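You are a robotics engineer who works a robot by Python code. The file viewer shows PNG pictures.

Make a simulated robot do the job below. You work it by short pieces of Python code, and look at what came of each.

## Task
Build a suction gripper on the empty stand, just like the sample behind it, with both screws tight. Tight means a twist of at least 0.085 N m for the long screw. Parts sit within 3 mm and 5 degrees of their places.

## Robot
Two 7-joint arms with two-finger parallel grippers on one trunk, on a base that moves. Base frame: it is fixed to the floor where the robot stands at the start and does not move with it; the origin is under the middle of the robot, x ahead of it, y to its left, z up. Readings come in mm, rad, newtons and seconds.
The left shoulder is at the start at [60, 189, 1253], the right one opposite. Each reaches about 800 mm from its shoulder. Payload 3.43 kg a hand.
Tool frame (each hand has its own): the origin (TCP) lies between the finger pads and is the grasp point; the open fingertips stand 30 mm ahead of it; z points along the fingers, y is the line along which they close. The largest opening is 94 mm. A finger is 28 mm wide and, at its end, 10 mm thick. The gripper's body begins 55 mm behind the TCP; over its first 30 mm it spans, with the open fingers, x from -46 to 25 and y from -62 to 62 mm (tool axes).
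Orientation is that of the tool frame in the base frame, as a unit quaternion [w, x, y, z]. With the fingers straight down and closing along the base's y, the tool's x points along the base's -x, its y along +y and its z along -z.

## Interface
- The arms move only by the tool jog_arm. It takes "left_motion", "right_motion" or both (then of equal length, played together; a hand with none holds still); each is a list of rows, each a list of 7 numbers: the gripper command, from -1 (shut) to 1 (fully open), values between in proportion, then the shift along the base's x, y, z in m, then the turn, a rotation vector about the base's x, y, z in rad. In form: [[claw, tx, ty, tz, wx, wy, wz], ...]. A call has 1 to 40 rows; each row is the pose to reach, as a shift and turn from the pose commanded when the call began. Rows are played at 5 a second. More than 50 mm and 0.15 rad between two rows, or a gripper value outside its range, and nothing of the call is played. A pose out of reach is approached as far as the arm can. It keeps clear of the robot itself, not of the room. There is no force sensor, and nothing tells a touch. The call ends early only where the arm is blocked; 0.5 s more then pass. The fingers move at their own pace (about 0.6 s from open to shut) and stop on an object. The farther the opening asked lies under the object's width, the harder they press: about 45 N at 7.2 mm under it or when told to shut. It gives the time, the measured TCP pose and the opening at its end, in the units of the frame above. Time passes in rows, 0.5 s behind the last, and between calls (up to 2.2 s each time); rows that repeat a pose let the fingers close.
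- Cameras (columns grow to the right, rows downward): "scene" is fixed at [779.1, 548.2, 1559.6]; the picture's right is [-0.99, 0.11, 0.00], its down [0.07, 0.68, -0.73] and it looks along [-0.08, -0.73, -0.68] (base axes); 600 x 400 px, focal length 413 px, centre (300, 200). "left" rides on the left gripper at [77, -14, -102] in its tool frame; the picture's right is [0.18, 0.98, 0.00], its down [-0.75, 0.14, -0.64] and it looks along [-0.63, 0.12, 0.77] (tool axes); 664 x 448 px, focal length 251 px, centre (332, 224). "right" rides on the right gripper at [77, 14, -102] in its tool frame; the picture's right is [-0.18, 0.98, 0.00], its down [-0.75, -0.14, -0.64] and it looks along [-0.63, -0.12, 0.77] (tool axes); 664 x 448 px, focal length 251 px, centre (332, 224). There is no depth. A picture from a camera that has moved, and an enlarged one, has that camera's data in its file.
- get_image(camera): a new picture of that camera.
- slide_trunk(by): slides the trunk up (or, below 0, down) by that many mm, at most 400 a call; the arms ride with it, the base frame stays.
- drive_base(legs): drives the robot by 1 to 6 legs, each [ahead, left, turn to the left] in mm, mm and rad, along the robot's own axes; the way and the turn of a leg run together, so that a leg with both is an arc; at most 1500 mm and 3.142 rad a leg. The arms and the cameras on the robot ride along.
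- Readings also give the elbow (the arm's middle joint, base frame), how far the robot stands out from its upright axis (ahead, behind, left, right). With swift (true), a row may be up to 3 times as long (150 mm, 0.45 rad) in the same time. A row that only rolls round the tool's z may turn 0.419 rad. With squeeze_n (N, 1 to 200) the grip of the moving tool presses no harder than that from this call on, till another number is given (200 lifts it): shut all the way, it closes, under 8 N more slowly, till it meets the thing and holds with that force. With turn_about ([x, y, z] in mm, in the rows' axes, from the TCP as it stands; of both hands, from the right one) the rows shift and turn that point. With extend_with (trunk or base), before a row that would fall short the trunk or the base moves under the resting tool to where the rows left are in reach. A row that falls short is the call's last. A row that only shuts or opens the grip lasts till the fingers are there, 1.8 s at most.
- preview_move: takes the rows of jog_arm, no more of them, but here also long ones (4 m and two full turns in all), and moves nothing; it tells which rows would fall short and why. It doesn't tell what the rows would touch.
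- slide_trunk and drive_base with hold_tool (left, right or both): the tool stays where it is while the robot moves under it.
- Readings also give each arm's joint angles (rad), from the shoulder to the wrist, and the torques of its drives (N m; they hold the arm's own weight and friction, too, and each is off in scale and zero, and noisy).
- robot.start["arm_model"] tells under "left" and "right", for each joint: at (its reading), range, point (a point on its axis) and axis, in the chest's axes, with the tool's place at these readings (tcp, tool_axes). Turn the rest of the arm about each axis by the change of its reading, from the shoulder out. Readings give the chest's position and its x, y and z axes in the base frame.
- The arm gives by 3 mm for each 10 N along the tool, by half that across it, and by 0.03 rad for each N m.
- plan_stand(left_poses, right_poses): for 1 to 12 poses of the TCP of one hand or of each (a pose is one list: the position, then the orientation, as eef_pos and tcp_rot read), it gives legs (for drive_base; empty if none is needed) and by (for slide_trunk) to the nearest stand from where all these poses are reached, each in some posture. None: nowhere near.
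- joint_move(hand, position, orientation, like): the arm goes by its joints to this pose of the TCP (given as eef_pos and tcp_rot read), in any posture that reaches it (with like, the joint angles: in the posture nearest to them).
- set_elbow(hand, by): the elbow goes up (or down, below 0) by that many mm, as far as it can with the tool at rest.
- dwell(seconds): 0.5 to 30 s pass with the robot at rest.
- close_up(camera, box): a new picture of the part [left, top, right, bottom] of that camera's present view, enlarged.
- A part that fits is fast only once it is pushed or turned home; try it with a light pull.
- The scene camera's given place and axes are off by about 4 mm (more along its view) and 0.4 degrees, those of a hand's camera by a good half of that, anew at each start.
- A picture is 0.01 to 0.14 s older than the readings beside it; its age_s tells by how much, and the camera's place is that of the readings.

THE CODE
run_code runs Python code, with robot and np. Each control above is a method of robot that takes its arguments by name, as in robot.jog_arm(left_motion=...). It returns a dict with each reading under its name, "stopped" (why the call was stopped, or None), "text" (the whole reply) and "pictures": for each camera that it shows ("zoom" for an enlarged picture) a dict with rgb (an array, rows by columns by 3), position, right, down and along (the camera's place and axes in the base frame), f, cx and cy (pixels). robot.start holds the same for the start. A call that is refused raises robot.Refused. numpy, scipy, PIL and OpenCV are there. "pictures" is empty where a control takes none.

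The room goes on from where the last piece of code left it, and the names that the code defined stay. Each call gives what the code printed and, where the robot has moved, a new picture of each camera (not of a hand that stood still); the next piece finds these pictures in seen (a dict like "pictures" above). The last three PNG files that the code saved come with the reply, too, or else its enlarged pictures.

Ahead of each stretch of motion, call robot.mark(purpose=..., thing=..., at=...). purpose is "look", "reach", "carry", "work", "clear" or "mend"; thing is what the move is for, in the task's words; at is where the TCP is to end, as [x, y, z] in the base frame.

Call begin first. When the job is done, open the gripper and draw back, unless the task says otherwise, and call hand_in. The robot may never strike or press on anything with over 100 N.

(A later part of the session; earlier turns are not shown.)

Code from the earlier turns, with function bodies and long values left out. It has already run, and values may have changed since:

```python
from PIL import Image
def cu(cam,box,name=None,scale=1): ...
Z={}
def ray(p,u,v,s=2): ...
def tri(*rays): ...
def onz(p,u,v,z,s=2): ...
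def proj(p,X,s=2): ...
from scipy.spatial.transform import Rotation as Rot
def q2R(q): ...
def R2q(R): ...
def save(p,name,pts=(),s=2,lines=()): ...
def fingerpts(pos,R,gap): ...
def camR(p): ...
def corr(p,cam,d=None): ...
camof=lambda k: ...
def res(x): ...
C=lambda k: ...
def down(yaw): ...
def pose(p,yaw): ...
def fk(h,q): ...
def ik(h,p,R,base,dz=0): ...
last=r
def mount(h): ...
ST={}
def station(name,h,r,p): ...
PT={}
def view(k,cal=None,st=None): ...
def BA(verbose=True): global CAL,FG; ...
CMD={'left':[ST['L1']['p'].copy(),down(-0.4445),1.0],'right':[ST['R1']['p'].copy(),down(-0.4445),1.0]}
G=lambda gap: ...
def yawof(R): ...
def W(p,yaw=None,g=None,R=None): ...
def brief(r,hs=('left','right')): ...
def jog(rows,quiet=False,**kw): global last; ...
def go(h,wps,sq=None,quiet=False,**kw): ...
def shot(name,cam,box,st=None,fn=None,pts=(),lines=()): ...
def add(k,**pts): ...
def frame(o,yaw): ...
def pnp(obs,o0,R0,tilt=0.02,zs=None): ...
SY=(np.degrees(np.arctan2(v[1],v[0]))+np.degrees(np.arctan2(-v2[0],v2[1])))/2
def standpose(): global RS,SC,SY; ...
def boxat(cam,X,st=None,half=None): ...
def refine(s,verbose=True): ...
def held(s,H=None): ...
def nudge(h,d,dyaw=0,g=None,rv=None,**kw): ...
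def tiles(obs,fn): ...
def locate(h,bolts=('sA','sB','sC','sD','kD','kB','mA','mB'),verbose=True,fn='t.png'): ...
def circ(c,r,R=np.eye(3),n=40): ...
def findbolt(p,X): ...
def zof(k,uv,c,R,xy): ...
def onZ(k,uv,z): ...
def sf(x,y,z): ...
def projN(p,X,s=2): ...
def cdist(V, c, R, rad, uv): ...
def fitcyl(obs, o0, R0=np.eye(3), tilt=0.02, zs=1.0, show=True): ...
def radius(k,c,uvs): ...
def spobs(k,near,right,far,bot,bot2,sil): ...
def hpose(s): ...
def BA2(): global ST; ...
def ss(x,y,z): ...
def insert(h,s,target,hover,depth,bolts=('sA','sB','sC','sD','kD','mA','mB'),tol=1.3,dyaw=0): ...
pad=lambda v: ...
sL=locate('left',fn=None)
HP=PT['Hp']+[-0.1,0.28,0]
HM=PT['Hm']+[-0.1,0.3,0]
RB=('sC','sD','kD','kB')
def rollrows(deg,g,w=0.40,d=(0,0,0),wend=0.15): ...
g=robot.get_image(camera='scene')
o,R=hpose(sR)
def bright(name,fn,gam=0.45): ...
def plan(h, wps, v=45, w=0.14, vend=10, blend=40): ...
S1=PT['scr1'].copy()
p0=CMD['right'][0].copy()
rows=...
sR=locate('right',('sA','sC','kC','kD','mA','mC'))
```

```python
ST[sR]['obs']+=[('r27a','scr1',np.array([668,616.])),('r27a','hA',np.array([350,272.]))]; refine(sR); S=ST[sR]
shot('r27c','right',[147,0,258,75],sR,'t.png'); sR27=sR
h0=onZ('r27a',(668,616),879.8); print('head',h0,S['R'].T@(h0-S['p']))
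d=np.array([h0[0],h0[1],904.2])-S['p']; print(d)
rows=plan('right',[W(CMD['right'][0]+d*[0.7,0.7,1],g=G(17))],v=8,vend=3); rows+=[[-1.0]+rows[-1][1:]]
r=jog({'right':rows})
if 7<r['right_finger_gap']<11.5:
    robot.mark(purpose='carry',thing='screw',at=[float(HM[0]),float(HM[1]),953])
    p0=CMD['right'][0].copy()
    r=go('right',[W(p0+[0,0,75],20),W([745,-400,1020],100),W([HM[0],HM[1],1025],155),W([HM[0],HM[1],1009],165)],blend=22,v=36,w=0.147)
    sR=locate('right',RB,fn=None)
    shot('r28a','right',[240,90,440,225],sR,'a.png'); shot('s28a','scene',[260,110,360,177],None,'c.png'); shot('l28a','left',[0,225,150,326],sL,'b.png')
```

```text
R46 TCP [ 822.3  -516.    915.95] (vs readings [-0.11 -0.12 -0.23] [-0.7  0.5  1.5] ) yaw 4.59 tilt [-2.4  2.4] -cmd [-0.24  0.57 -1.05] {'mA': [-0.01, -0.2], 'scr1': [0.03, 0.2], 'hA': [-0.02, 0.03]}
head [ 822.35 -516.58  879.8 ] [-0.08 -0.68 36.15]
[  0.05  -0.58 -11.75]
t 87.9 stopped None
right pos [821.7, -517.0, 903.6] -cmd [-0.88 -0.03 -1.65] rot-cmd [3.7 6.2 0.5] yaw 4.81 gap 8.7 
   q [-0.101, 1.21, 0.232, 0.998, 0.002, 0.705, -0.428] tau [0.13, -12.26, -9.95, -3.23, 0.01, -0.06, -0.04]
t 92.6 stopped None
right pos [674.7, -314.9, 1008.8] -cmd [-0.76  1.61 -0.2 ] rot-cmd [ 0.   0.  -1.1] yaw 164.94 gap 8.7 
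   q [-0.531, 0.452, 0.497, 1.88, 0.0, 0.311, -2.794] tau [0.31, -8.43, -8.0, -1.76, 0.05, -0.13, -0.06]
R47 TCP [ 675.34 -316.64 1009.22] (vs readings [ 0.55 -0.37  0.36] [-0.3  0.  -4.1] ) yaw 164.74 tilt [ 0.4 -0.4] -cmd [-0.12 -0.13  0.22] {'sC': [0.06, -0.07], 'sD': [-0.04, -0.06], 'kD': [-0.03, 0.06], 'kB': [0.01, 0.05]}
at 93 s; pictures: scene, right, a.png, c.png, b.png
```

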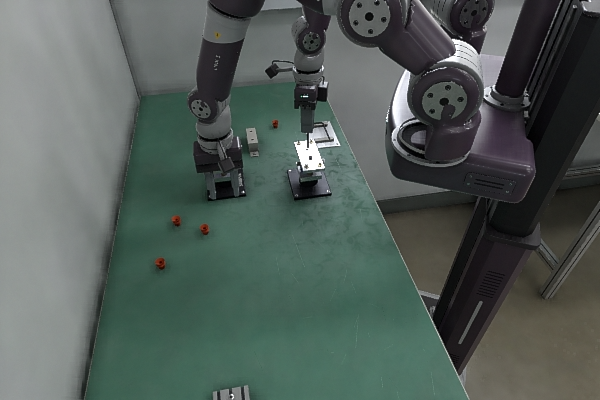

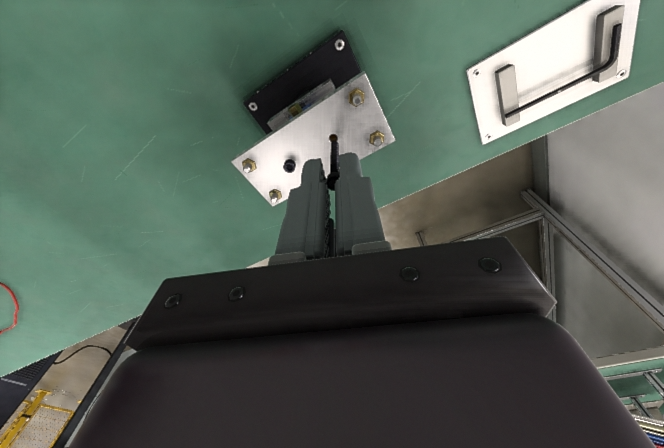

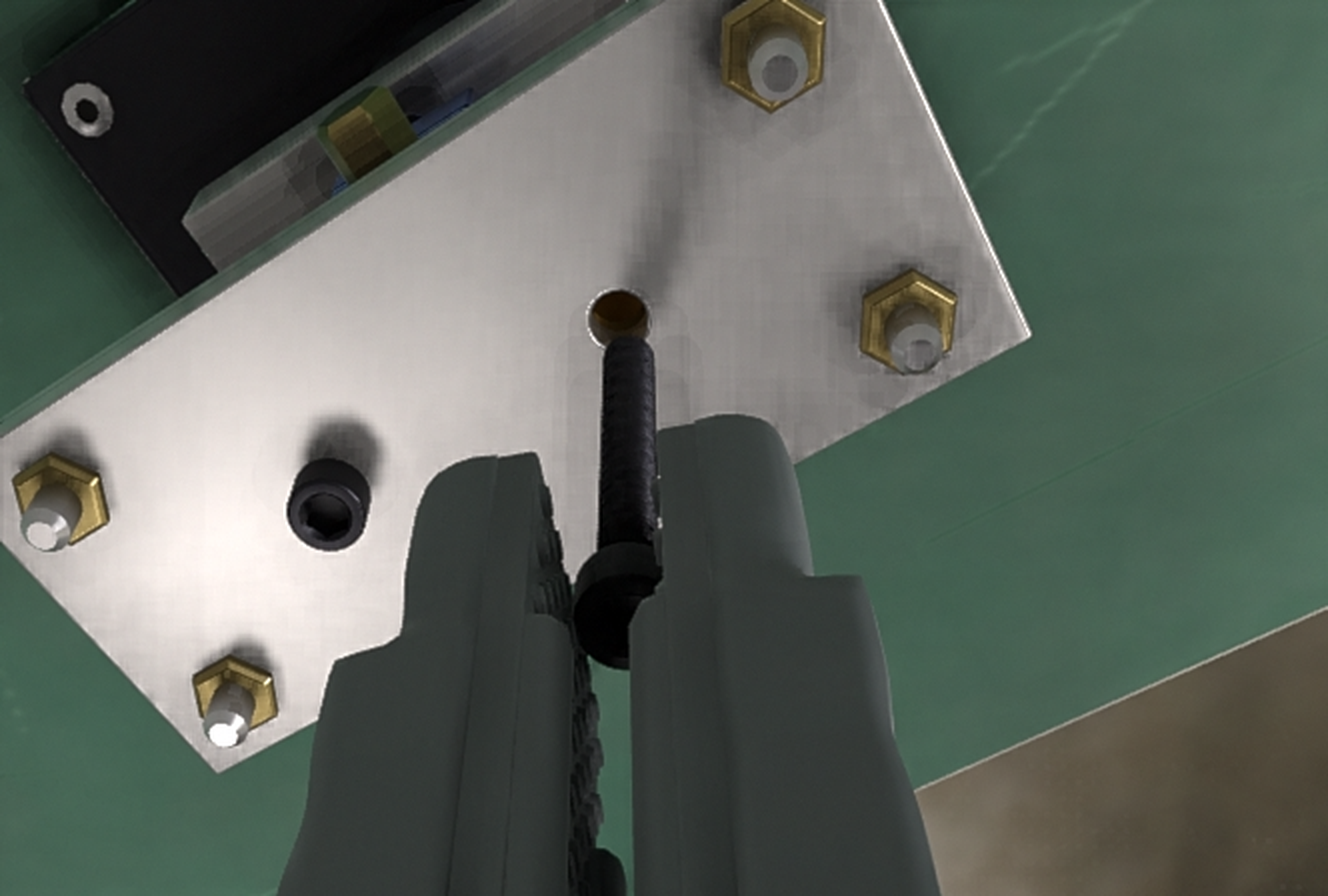

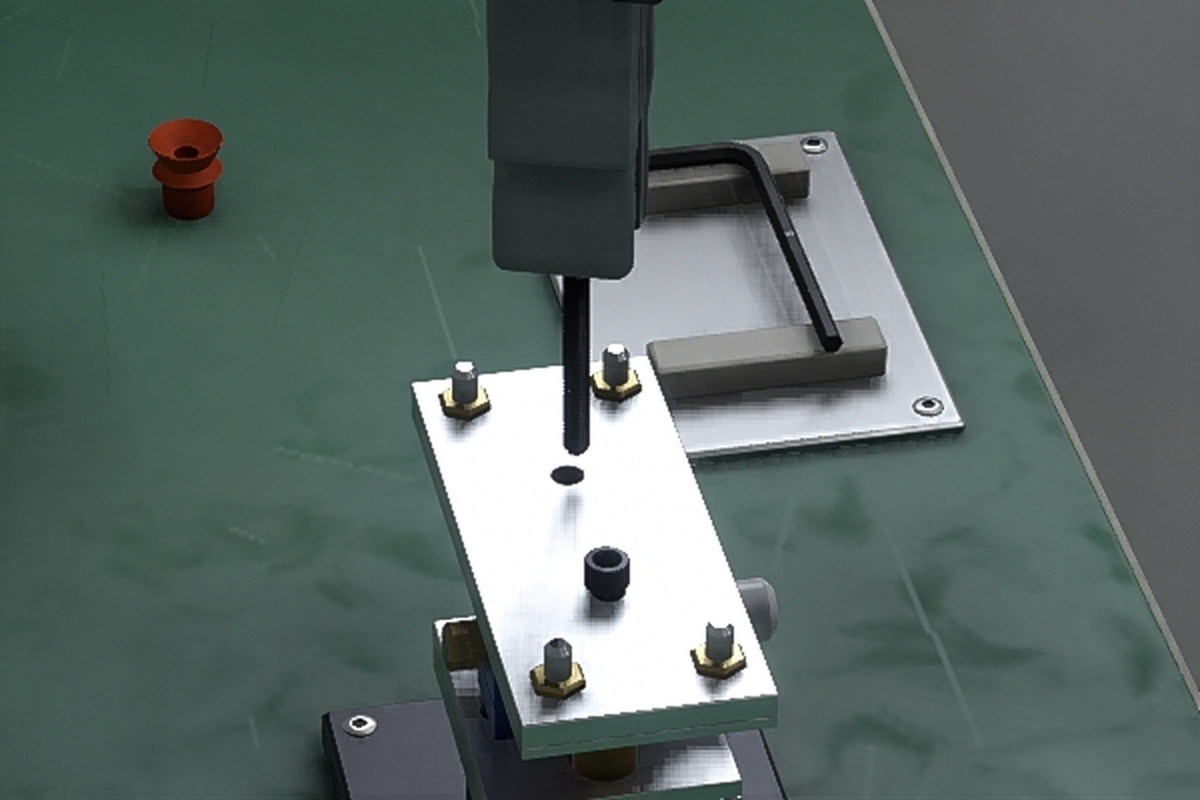

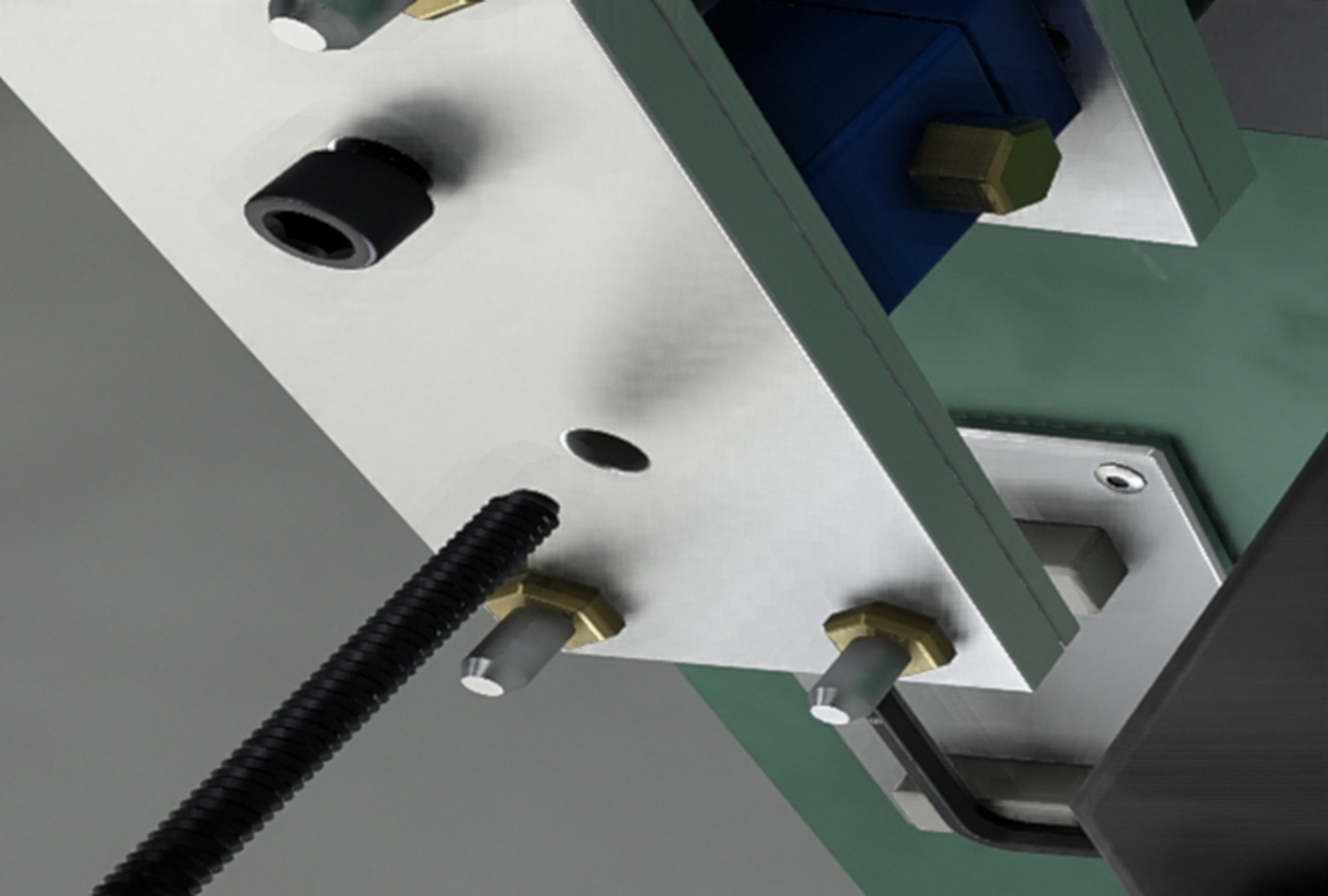

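```python
x,e=tri(ray(view('r28a'),618,319),ray(view('s28a'),567.5,475)); print('hole',x,e,HM); HM=np.r_[x[:2],918.6] if abs(x[2]-918.6)<0.6 else HM
def reg(ob,refs):
    sh={k:proj(view(k),X)-uv for k,(X,uv) in refs.items()}; print({k:v.round(1) for k,v in sh.items()})
    return [o[:-1]+(tuple(np.array(o[-1])+sh.get(o[0],0)),) for o in ob]
ob=[('r28a','s',2.95,(603,365)),('r28a','s',2.95,(654,365)),('r28a','s',2.95,(598,530)),('r28a','s',2.95,(657,470)),('r28a','e',0.5,2.6,(628,336)),
('s28a','s',2.95,(564,430)),('s28a','s',2.95,(589,430)),('s28a','s',2.95,(563,290)),('s28a','s',2.95,(589.5,290)),('s28a','e',0,2.3,(577,456)),
('l28a','s',2.95,(470,521)),('l28a','s',2.95,(530,553)),('l28a','s',2.95,(130,857)),('l28a','s',2.95,(215,880)),('l28a','e',0,2.3,(540,494))]
ob=reg(ob,{'r28a':(HM,(618,319)),'s28a':(HM,(567.5,475)),'l28a':(HM,(606,450))})
o,R=fitcyl(ob,HM+[0,0,7],tilt=0.05,zs=5)
print('tip to hole',RS.T@(o-HM))
x,e=tri(ray(view('r28a'),622,623),(o,R[:,2])); print('head top',x,e,'length overall',np.linalg.norm(x-o))
S=ST[sR]; HELD=(S['R'].T@(o-S['p']),S['R'].T@R); print('in hand',HELD[0],S['R'].T@(x-S['p']))
print('first head',*tri(ray(view('r28a'),327,515),ray(view('s28a'),606,559),ray(view('l28a'),310,232)))
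```

```text
hole [ 675.65 -316.6   918.69] [0.14 0.14] [ 675.46 -316.51  918.61]
{'r28a': array([0.6, 0.8]), 's28a': array([-0.6,  0.6]), 'l28a': array([3.3, 0.4])}
cyl [ 673.68 -316.92  925.39] axis [12.6  4.7] res [-0.7 -0.4 -0.3 -0.7 -1.  -1.1 -1.3 -0.9 -0.6  1.7 -2.  -0.3 -0.6 -0.4 -0.3] sd [0.11 0.11 0.12]
tip to hole [-1.99 -0.16  6.79]
head top [ 674.58 -316.35  985.  ] [0.33 0.33] length overall 59.61731057767458
in hand [-1.57  0.68 83.82] [-0.83 -0.09 24.22]
first head [ 672.08 -275.46  926.53] [0.14 0.21 0.29]
at 93 s; pictures: none, as the robot has not moved
```

```python
o,R=hpose(sR); r=nudge('right',np.r_[HM[:2]-o[:2],HM[2]+1.8-o[2]],quiet=True)
sR=locate('right',RB,fn=None); o,R=hpose(sR); e=o-HM; print('tip',RS.T@e)
if np.linalg.norm(e[:2])<1.3:
    p0=CMD['right'][0].copy(); dxy=np.r_[-e[:2],0]*0.9
    r=go('right',[W(p0+dxy+[0,0,-0.6]),W(p0+dxy+[0,0,-e[2]-3.5])],v=3,vend=2,blend=0.3,quiet=True)
    sR=locate('right',RB,fn=None); o,R=hpose(sR); e=o-HM; print('tip',RS.T@e)
shot('r29b','right',[285,120,395,194],sR,'b.png',pts=[HM]); shot('l29a','left',[0,225,150,326],sL,'a.png')
```

```text
R48 TCP [ 676.87 -316.27 1003.94] (vs readings [-0.36 -0.45 -0.05] [0.2 0.  1. ] ) yaw 164.91 tilt [-0.4  0.3] -cmd [-0.56 -0.08 -0.07] {'sC': [0.07, -0.0], 'sD': [-0.04, 0.06], 'kD': [-0.09, 0.02], 'kB': [0.07, -0.07]}
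tip [-0.49  0.15  1.51]
R49 TCP [ 677.84 -316.59  999.18] (vs readings [-0.12 -0.64 -0.21] [ 0.  -0.1  0.6] ) yaw 164.9 tilt [-0.1  0.9] -cmd [-0.05 -0.31  0.19] {'sC': [0.05, 0.04], 'sD': [-0.04, 0.01], 'kD': [-0.04, 0.03], 'kB': [0.05, -0.09]}
tip [ 0.48 -0.2  -3.24]
at 94 s; pictures: scene, right, b.png, a.png
```

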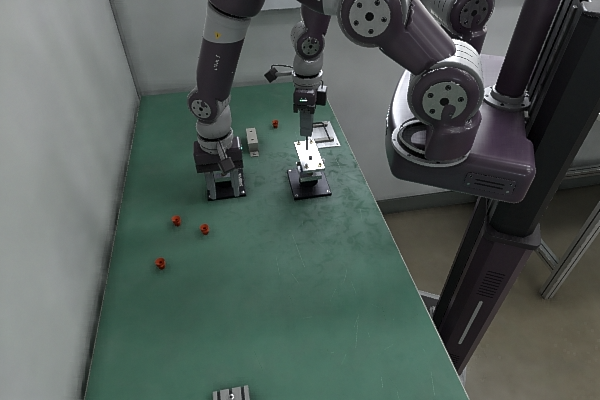

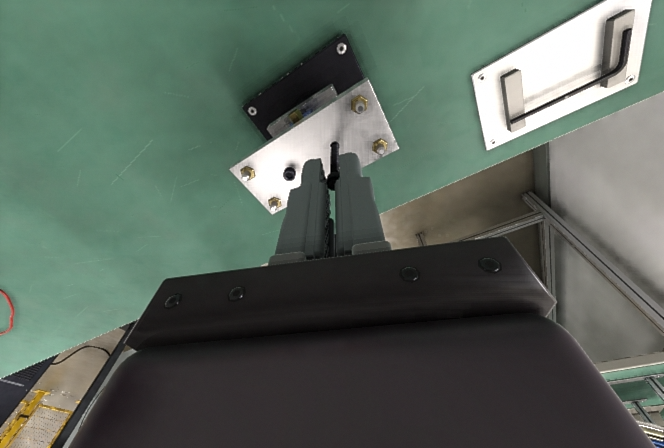

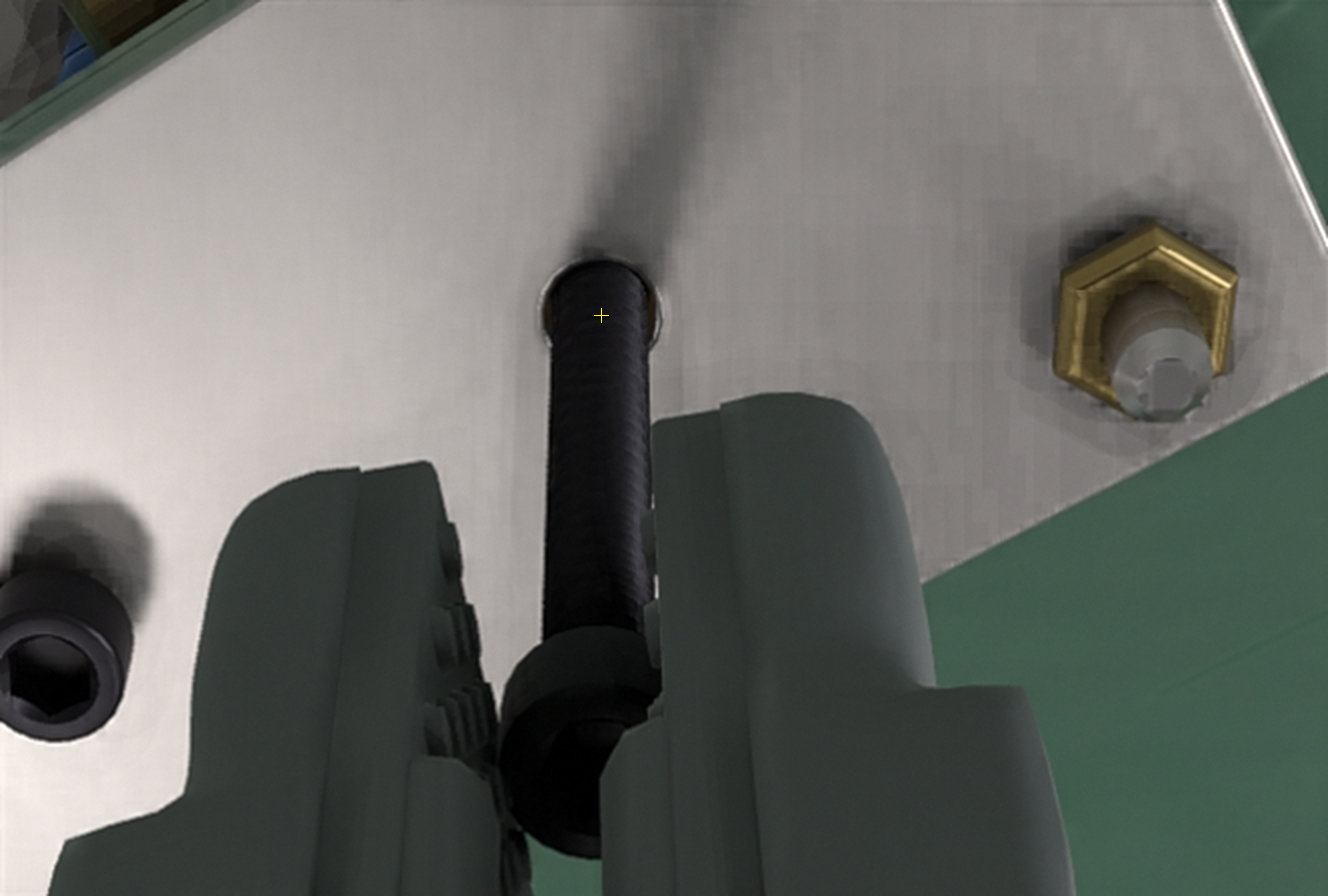

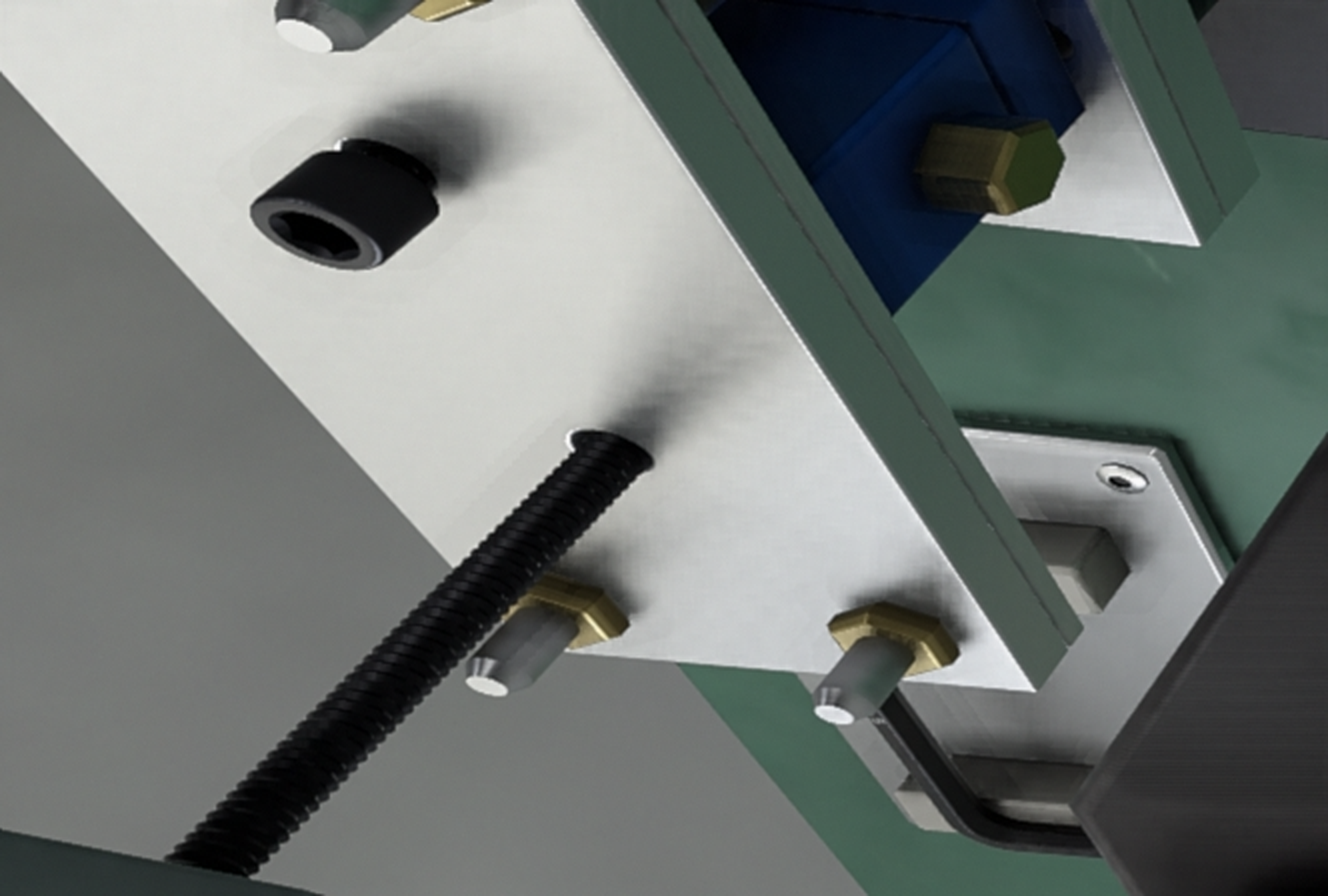

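```python
r=nudge('right',np.array([-0.5,0.1,-8.5]),v=4,vend=4,quiet=True)
sR=locate('right',RB,fn=None); o,R=hpose(sR); e=o-HM; print('tip',RS.T@e)
if e[2]<-10.5:
    r=nudge('right',np.r_[-0.7*(e[:2]+[0.4,0.15]),-47-e[2]],v=12,vend=4)
    sR=locate('right',RB,fn=None); o,R=hpose(sR); e=o-HM; print('tip',RS.T@e)
    if e[2]<-45:
        r=nudge('right',np.r_[-0.7*(e[:2]+[0.4,0.15]),-52.2-e[2]],v=3,vend=2)
        sR=locate('right',RB,fn=None); o,R=hpose(sR); e=o-HM; print('tip',RS.T@e)
shot('r30b','right',[270,130,395,214],sR); bright('r30b','b.png'); shot('s30a','scene',[260,128,360,195],None,'c.png')
```

```text
R50 TCP [ 677.66 -315.98  990.42] (vs readings [ 0.97  0.36 -0.31] [ 0.5 -0.4  0.8] ) yaw 164.91 tilt [-0.   0.5] -cmd [ 0.27  0.21 -0.07] {'sC': [0.05, 0.0], 'sD': [-0.05, 0.04], 'kD': [-0.06, 0.02], 'kB': [0.05, -0.07]}
tip [  0.35   0.39 -12.  ]
t 97.2 stopped None
right pos [675.1, -316.3, 954.7] -cmd [-1.79  0.28 -0.8 ] rot-cmd [ 0.  0. -3.] yaw 164.83 gap 8.7 
   q [-0.532, 0.599, 0.553, 1.791, 0.0, 0.197, -2.791] tau [-0.12, -8.38, -8.1, -1.8, -0.05, -0.08, 0.01]
R51 TCP [ 676.42 -316.41  954.52] (vs readings [1.13 0.1  0.  ] [ 0.3 -0.3  0.8] ) yaw 164.89 tilt [0.7 0.4] -cmd [-0.47  0.16 -0.98] {'sC': [0.04, -0.02], 'sD': [-0.04, 0.05], 'kD': [-0.07, 0.0], 'kB': [0.06, -0.04]}
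tip [ -0.86   0.04 -47.9 ]
t 98.1 stopped None
right pos [676.4, -317.2, 952.1] -cmd [-0.81 -0.54  0.9 ] rot-cmd [ 1.7 -2.2 -3. ] yaw 164.83 gap 8.7 
   q [-0.527, 0.607, 0.555, 1.785, 0.005, 0.192, -2.8] tau [-0.45, -7.57, -7.23, -1.57, -0.09, -0.19, 0.06]
R52 TCP [ 676.65 -317.3   952.22] (vs readings [ 0.03 -0.22  0.11] [-0.   0.1  0.7] ) yaw 164.89 tilt [2.3 2.2] -cmd [-0.56 -0.64  1.02] {'sC': [0.0, -0.01], 'sD': [-0.01, 0.02], 'kD': [-0.09, 0.02], 'kB': [0.11, -0.03]}
tip [ -0.57  -0.72 -50.21]
at 98 s; pictures: scene, right, b.png, c.png
```

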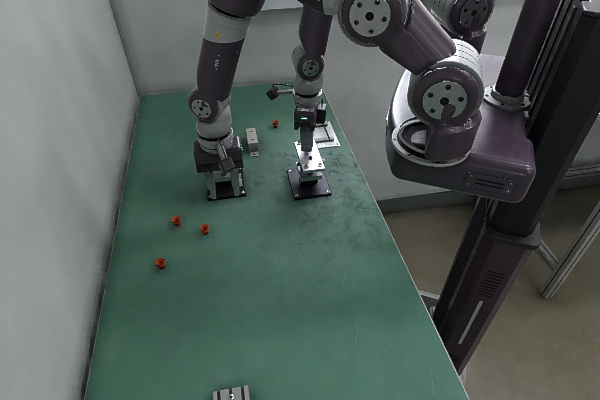

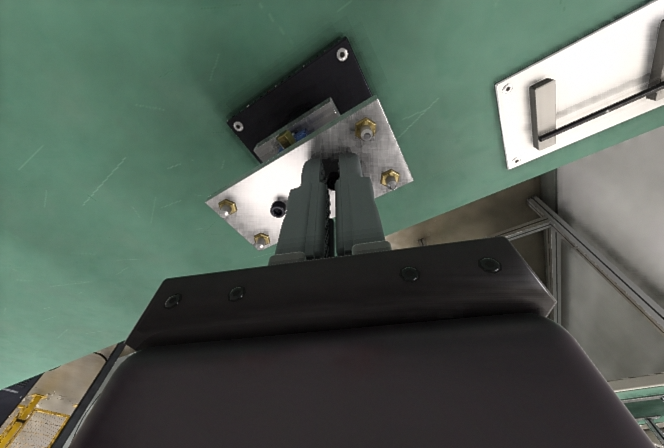

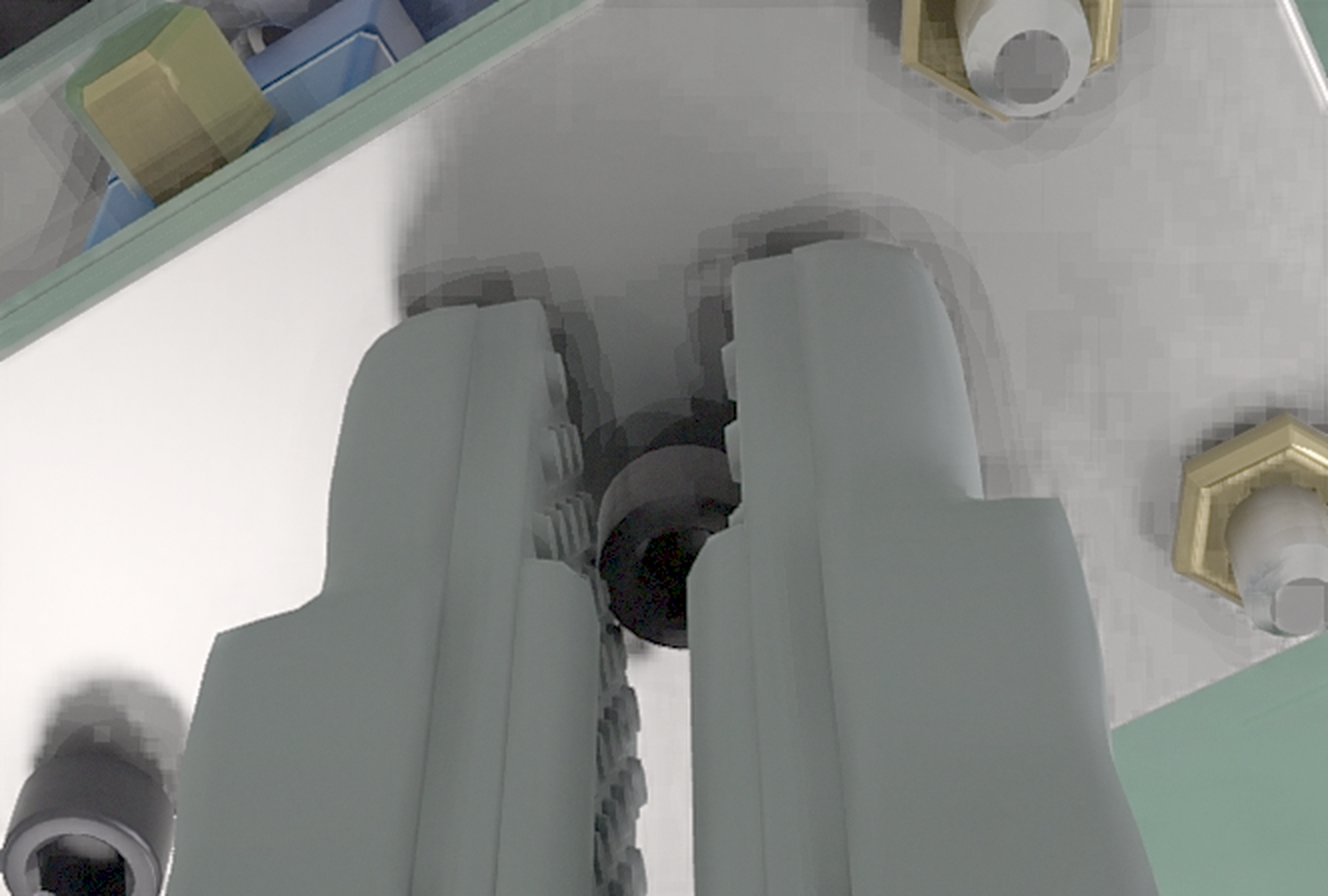

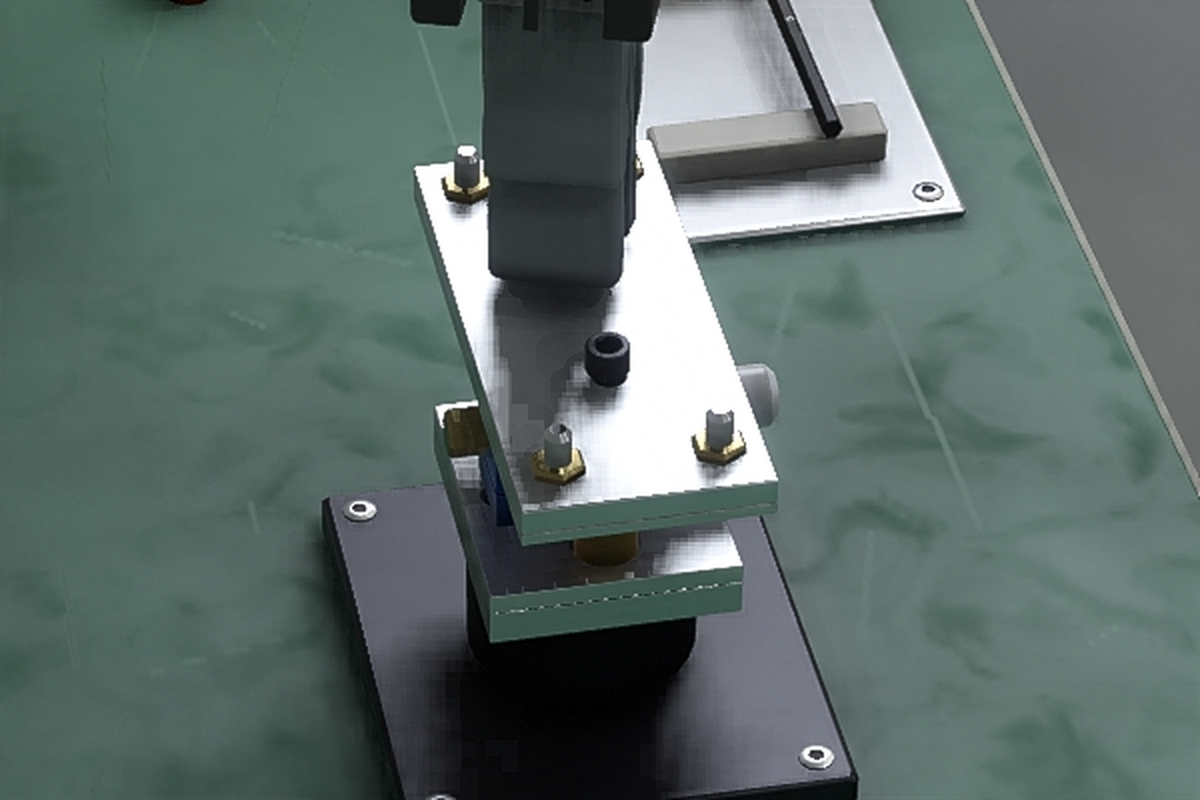

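```python
robot.mark(purpose='work',thing='screw',at=[float(HM[0]),float(HM[1]),951])
ecc=CMD['right'][1]@np.array([-0.83,-0.09,0])
def eccrows(deg,g,ecc,dz):
    out=[]
    for row in rollrows(deg,g):
        t=row[6]/np.radians(deg); sft=ecc-Rot.from_euler('z',row[6]).apply(ecc)+[0,0,dz*t]; out.append([g,*(sft/1000).tolist(),0,0,row[6]])
    return out
try:
    r=jog({'right':eccrows(-320,-1.0,ecc,-1.2)},squeeze_n=30)
except robot.Refused as ex:
    print('refused',ex)
    r=None
if r:
    sR=locate('right',('sC','sD','kD','kB'),fn=None); S=ST[sR]; print('head top',S['p']+S['R']@[-0.83,-0.09,24.22])
    shot('r31b','right',[270,130,395,214],sR); bright('r31b','b.png'); shot('s31a','scene',[260,128,360,195],None,'c.png')
```

```text
t 101.6 stopped None
right pos [677.2, -316.3, 951.1] -cmd [-0.02 -0.21  1.1 ] rot-cmd [ 6.3 -0.7 -5.1] yaw -155.29 gap 8.8 
   q [-0.529, 0.597, 0.578, 1.768, 0.017, 0.197, 2.777] tau [-0.39, -7.86, -6.8, -0.26, 0.04, 0.18, -0.06]
R53 TCP [ 677.15 -316.64  951.01] (vs readings [ 0.46 -0.09 -0.81] [ 0.4 -0.3 20.9] ) yaw -154.1 tilt [0.4 5.4] -cmd [-0.07 -0.55  1.01] {'sC': [-0.0, -0.03], 'sD': [-0.05, 0.12], 'kD': [0.06, -0.14]}
head top [ 676.37 -316.79  926.79]
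at 102 s; pictures: scene, right, b.png, c.png
```

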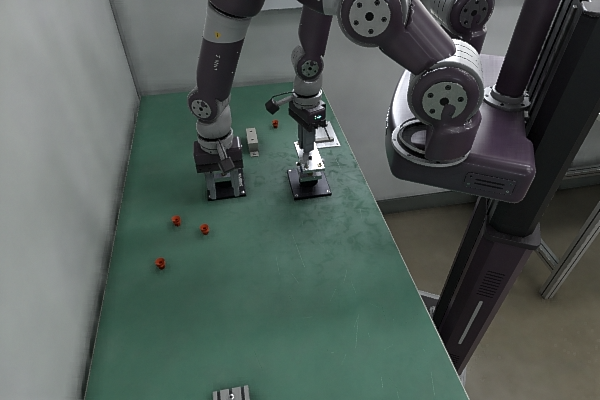

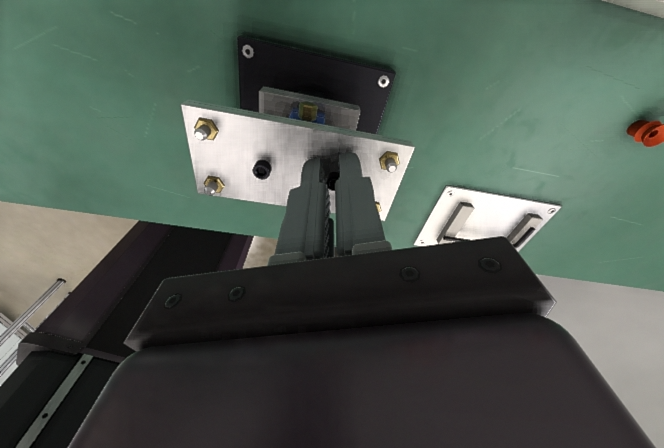

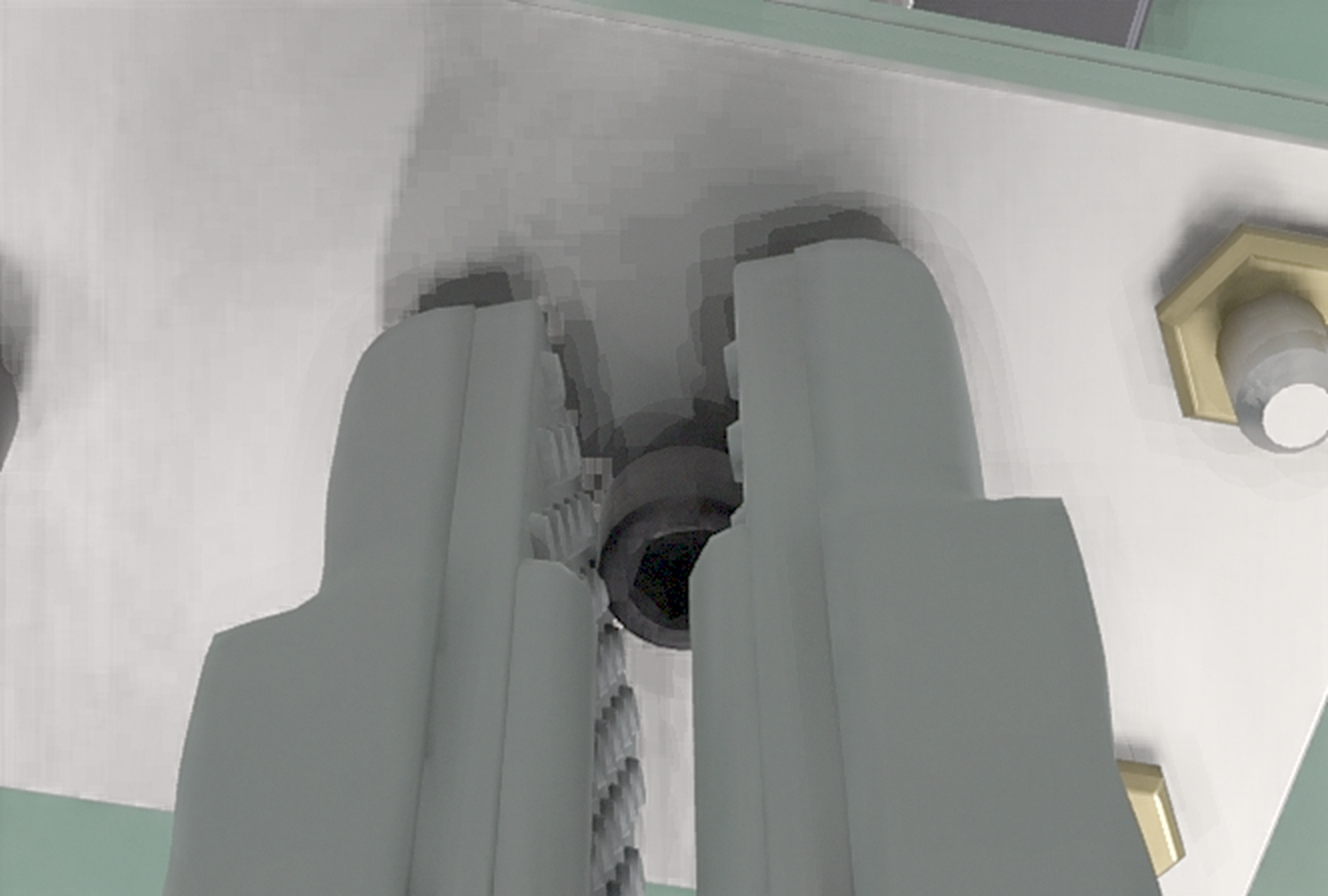

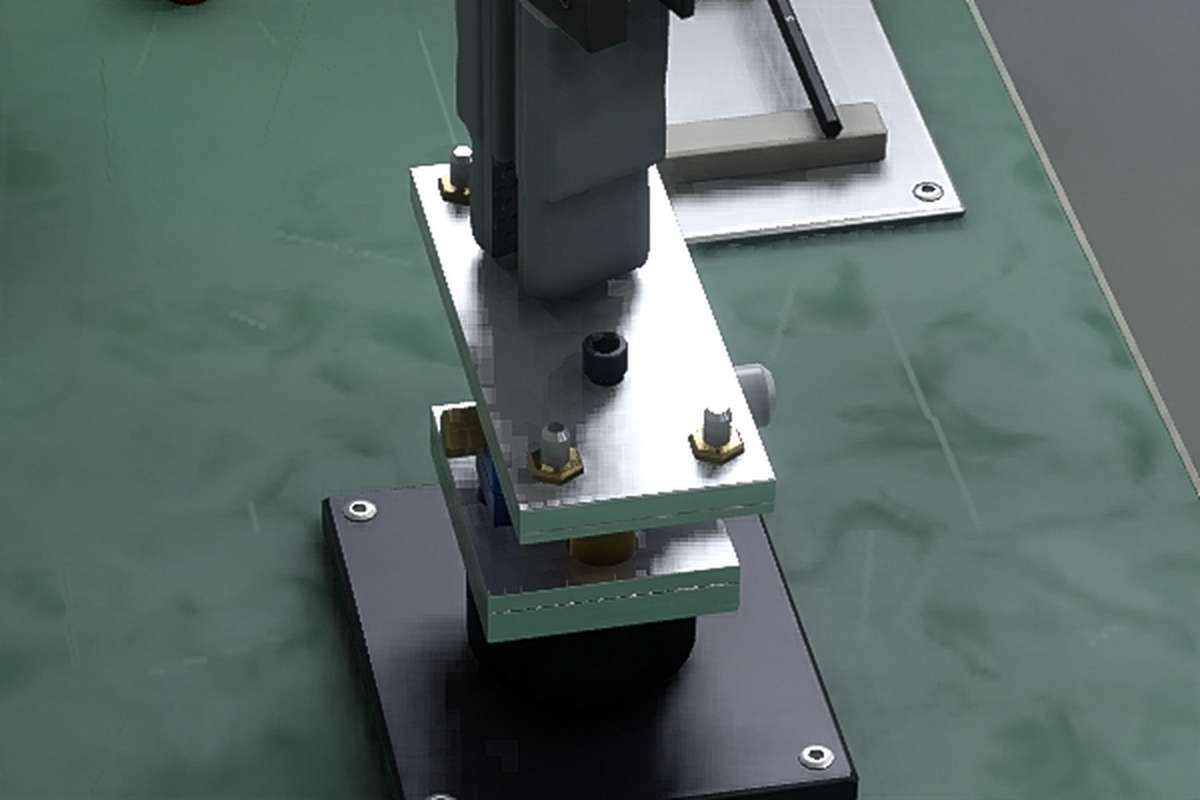

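```python
def regrip(target,deg,sq=30):
    d=np.array(target)-CMD['right'][0]
    rows=[[G(17),0,0,0.0006,0,0,0]]+[[x[0],x[1],x[2],x[3]+0.0006,*x[4:]] for x in rollrows(deg,G(17),d=d-[0,0,0.6])]
    return jog({'right':rows},squeeze_n=sq)
r=regrip([676.2,-316.4,952.0],320)
r=robot.dwell(seconds=0.5); last=r
sR=locate('right',RB,fn=None); S=ST[sR]
shot('r32b','right',[270,130,395,214],sR); bright('r32b','b.png'); shot('l32a','left',[0,225,150,326],sL,'a.png')
```

```text
t 105.6 stopped None
right pos [675.0, -316.1, 951.6] -cmd [-1.2  0.3 -0.4] rot-cmd [-4.2 -1.5  3.2] yaw 165.18 gap 16.9 
   q [-0.536, 0.604, 0.559, 1.787, -0.031, 0.188, -2.759] tau [-0.1, -8.58, -7.5, -1.31, 0.05, -0.15, 0.06]
R54 TCP [ 675.66 -316.19  951.63] (vs readings [ 0.76 -0.13 -0.21] [ 0.2 -0.2  0.6] ) yaw 164.83 tilt [ 2.1 -3.9] -cmd [-0.54  0.21 -0.37] {'sC': [0.03, -0.01], 'sD': [-0.03, 0.02], 'kD': [-0.07, 0.02], 'kB': [0.07, -0.05]}
at 106 s; pictures: scene, right, b.png, a.png
```

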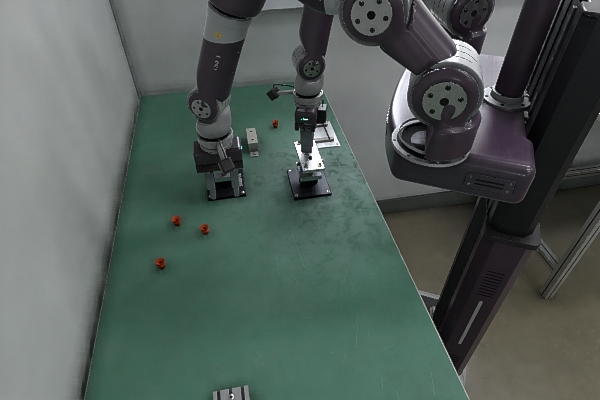

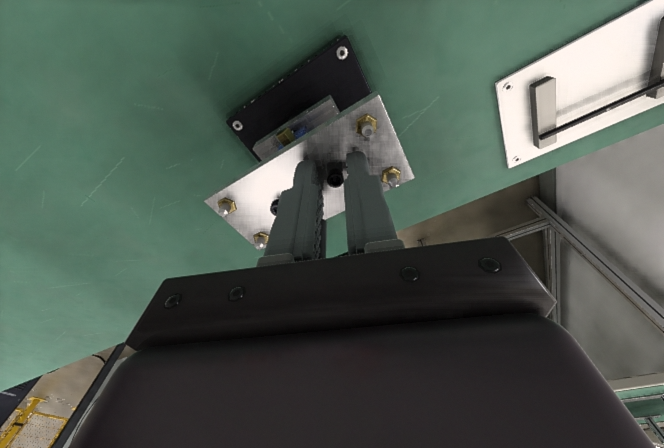

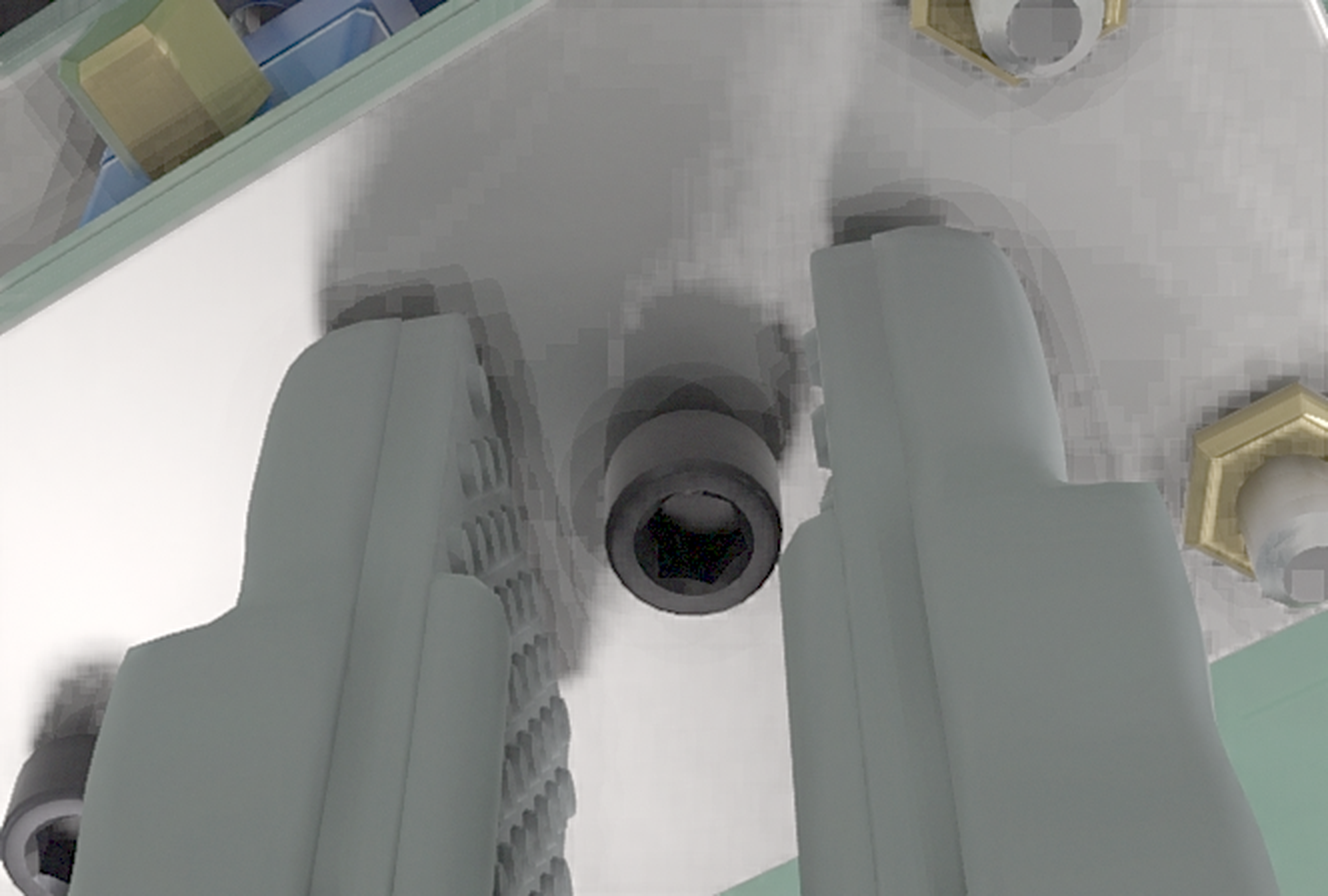

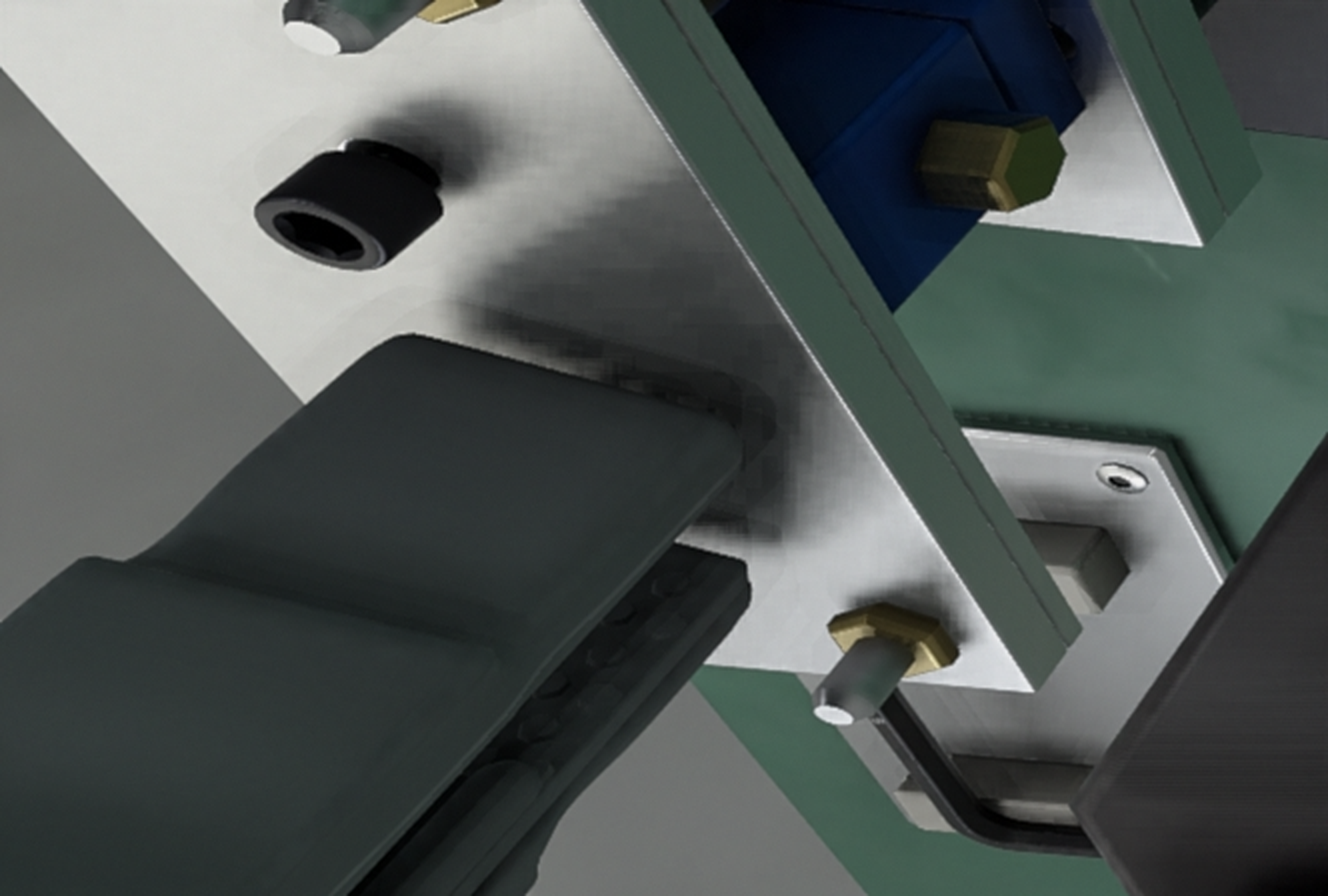

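```python
h0=onZ('r32b',(694,541),926.8); ecc=h0-S['p']; print(h0,S['R'].T@ecc)
def stroke(deg,ecc,dz,close=True,sq=30,pre=(0,0,0)):
    rows=eccrows(deg,-1.0,np.r_[ecc[:2],0],dz); pre=np.array(pre)/1000
    rows=[[x[0],x[1]+pre[0],x[2]+pre[1],x[3]+pre[2],*x[4:]] for x in rows]
    if close: jog({'right':[[-1.0,*pre.tolist(),0,0,0]]},quiet=True,squeeze_n=sq); rows=eccrows(deg,-1.0,np.r_[ecc[:2],0],dz)
    return jog({'right':rows},squeeze_n=sq)
def hexshot(name,fn):
    s=locate('right',RB,fn=None); shot(name,'right',[277,140,388,215],s); bright(name,fn,0.4); return s
r=jog({'right':[[-1.0,0,0,0,0,0,0]]},squeeze_n=30); hexshot('r33a','a.png')
r=stroke(-320,S['R']@[(S['R'].T@ecc)[0],0,0],-1.6,close=False)
sR=hexshot('r33b','b.png'); shot('s33a','scene',[260,128,360,195],None,'c.png')
```

```text
[ 676.17 -317.28  926.8 ] [ 0.71  0.84 24.84]
t 107.1 stopped None
right pos [674.7, -317.0, 952.4] -cmd [-1.5 -0.6  0.4] rot-cmd [ 4.2  1.5 -3. ] yaw 164.83 gap 8.5 
   q [-0.529, 0.604, 0.555, 1.789, 0.005, 0.192, -2.8] tau [0.02, -8.67, -8.69, -1.49, -0.05, -0.15, 0.0]
R55 TCP [ 675.97 -317.38  952.04] (vs readings [ 1.05 -0.56 -0.34] [-0.3 -0.  -0.1] ) yaw 164.83 tilt [-1.9  3.1] -cmd [-0.23 -0.98  0.04] {'sC': [-0.03, 0.02], 'sD': [0.01, -0.07], 'kD': [-0.02, 0.03], 'kB': [0.05, -0.02]}
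t 110.8 stopped None
right pos [676.7, -317.7, 950.9] -cmd [ 0.46 -0.82  0.5 ] rot-cmd [ 3.9  0.9 -5.1] yaw -155.29 gap 8.5 
   q [-0.525, 0.599, 0.572, 1.772, 0.014, 0.199, 2.779] tau [-0.04, -8.1, -7.74, -1.59, -0.03, -0.21, 0.01]
R56 TCP [ 676.1  -317.3   950.81] (vs readings [-0.28  0.44  0.02] [ 0.5 -0.1  3.7] ) yaw -155.07 tilt [-1.1  3.2] -cmd [-0.14 -0.42  0.41] {'sC': [0.03, 0.01], 'sD': [-0.09, 0.08], 'kD': [-0.04, -0.07], 'kB': [0.11, -0.03]}
at 111 s; pictures: scene, right, a.png, b.png, c.png
```

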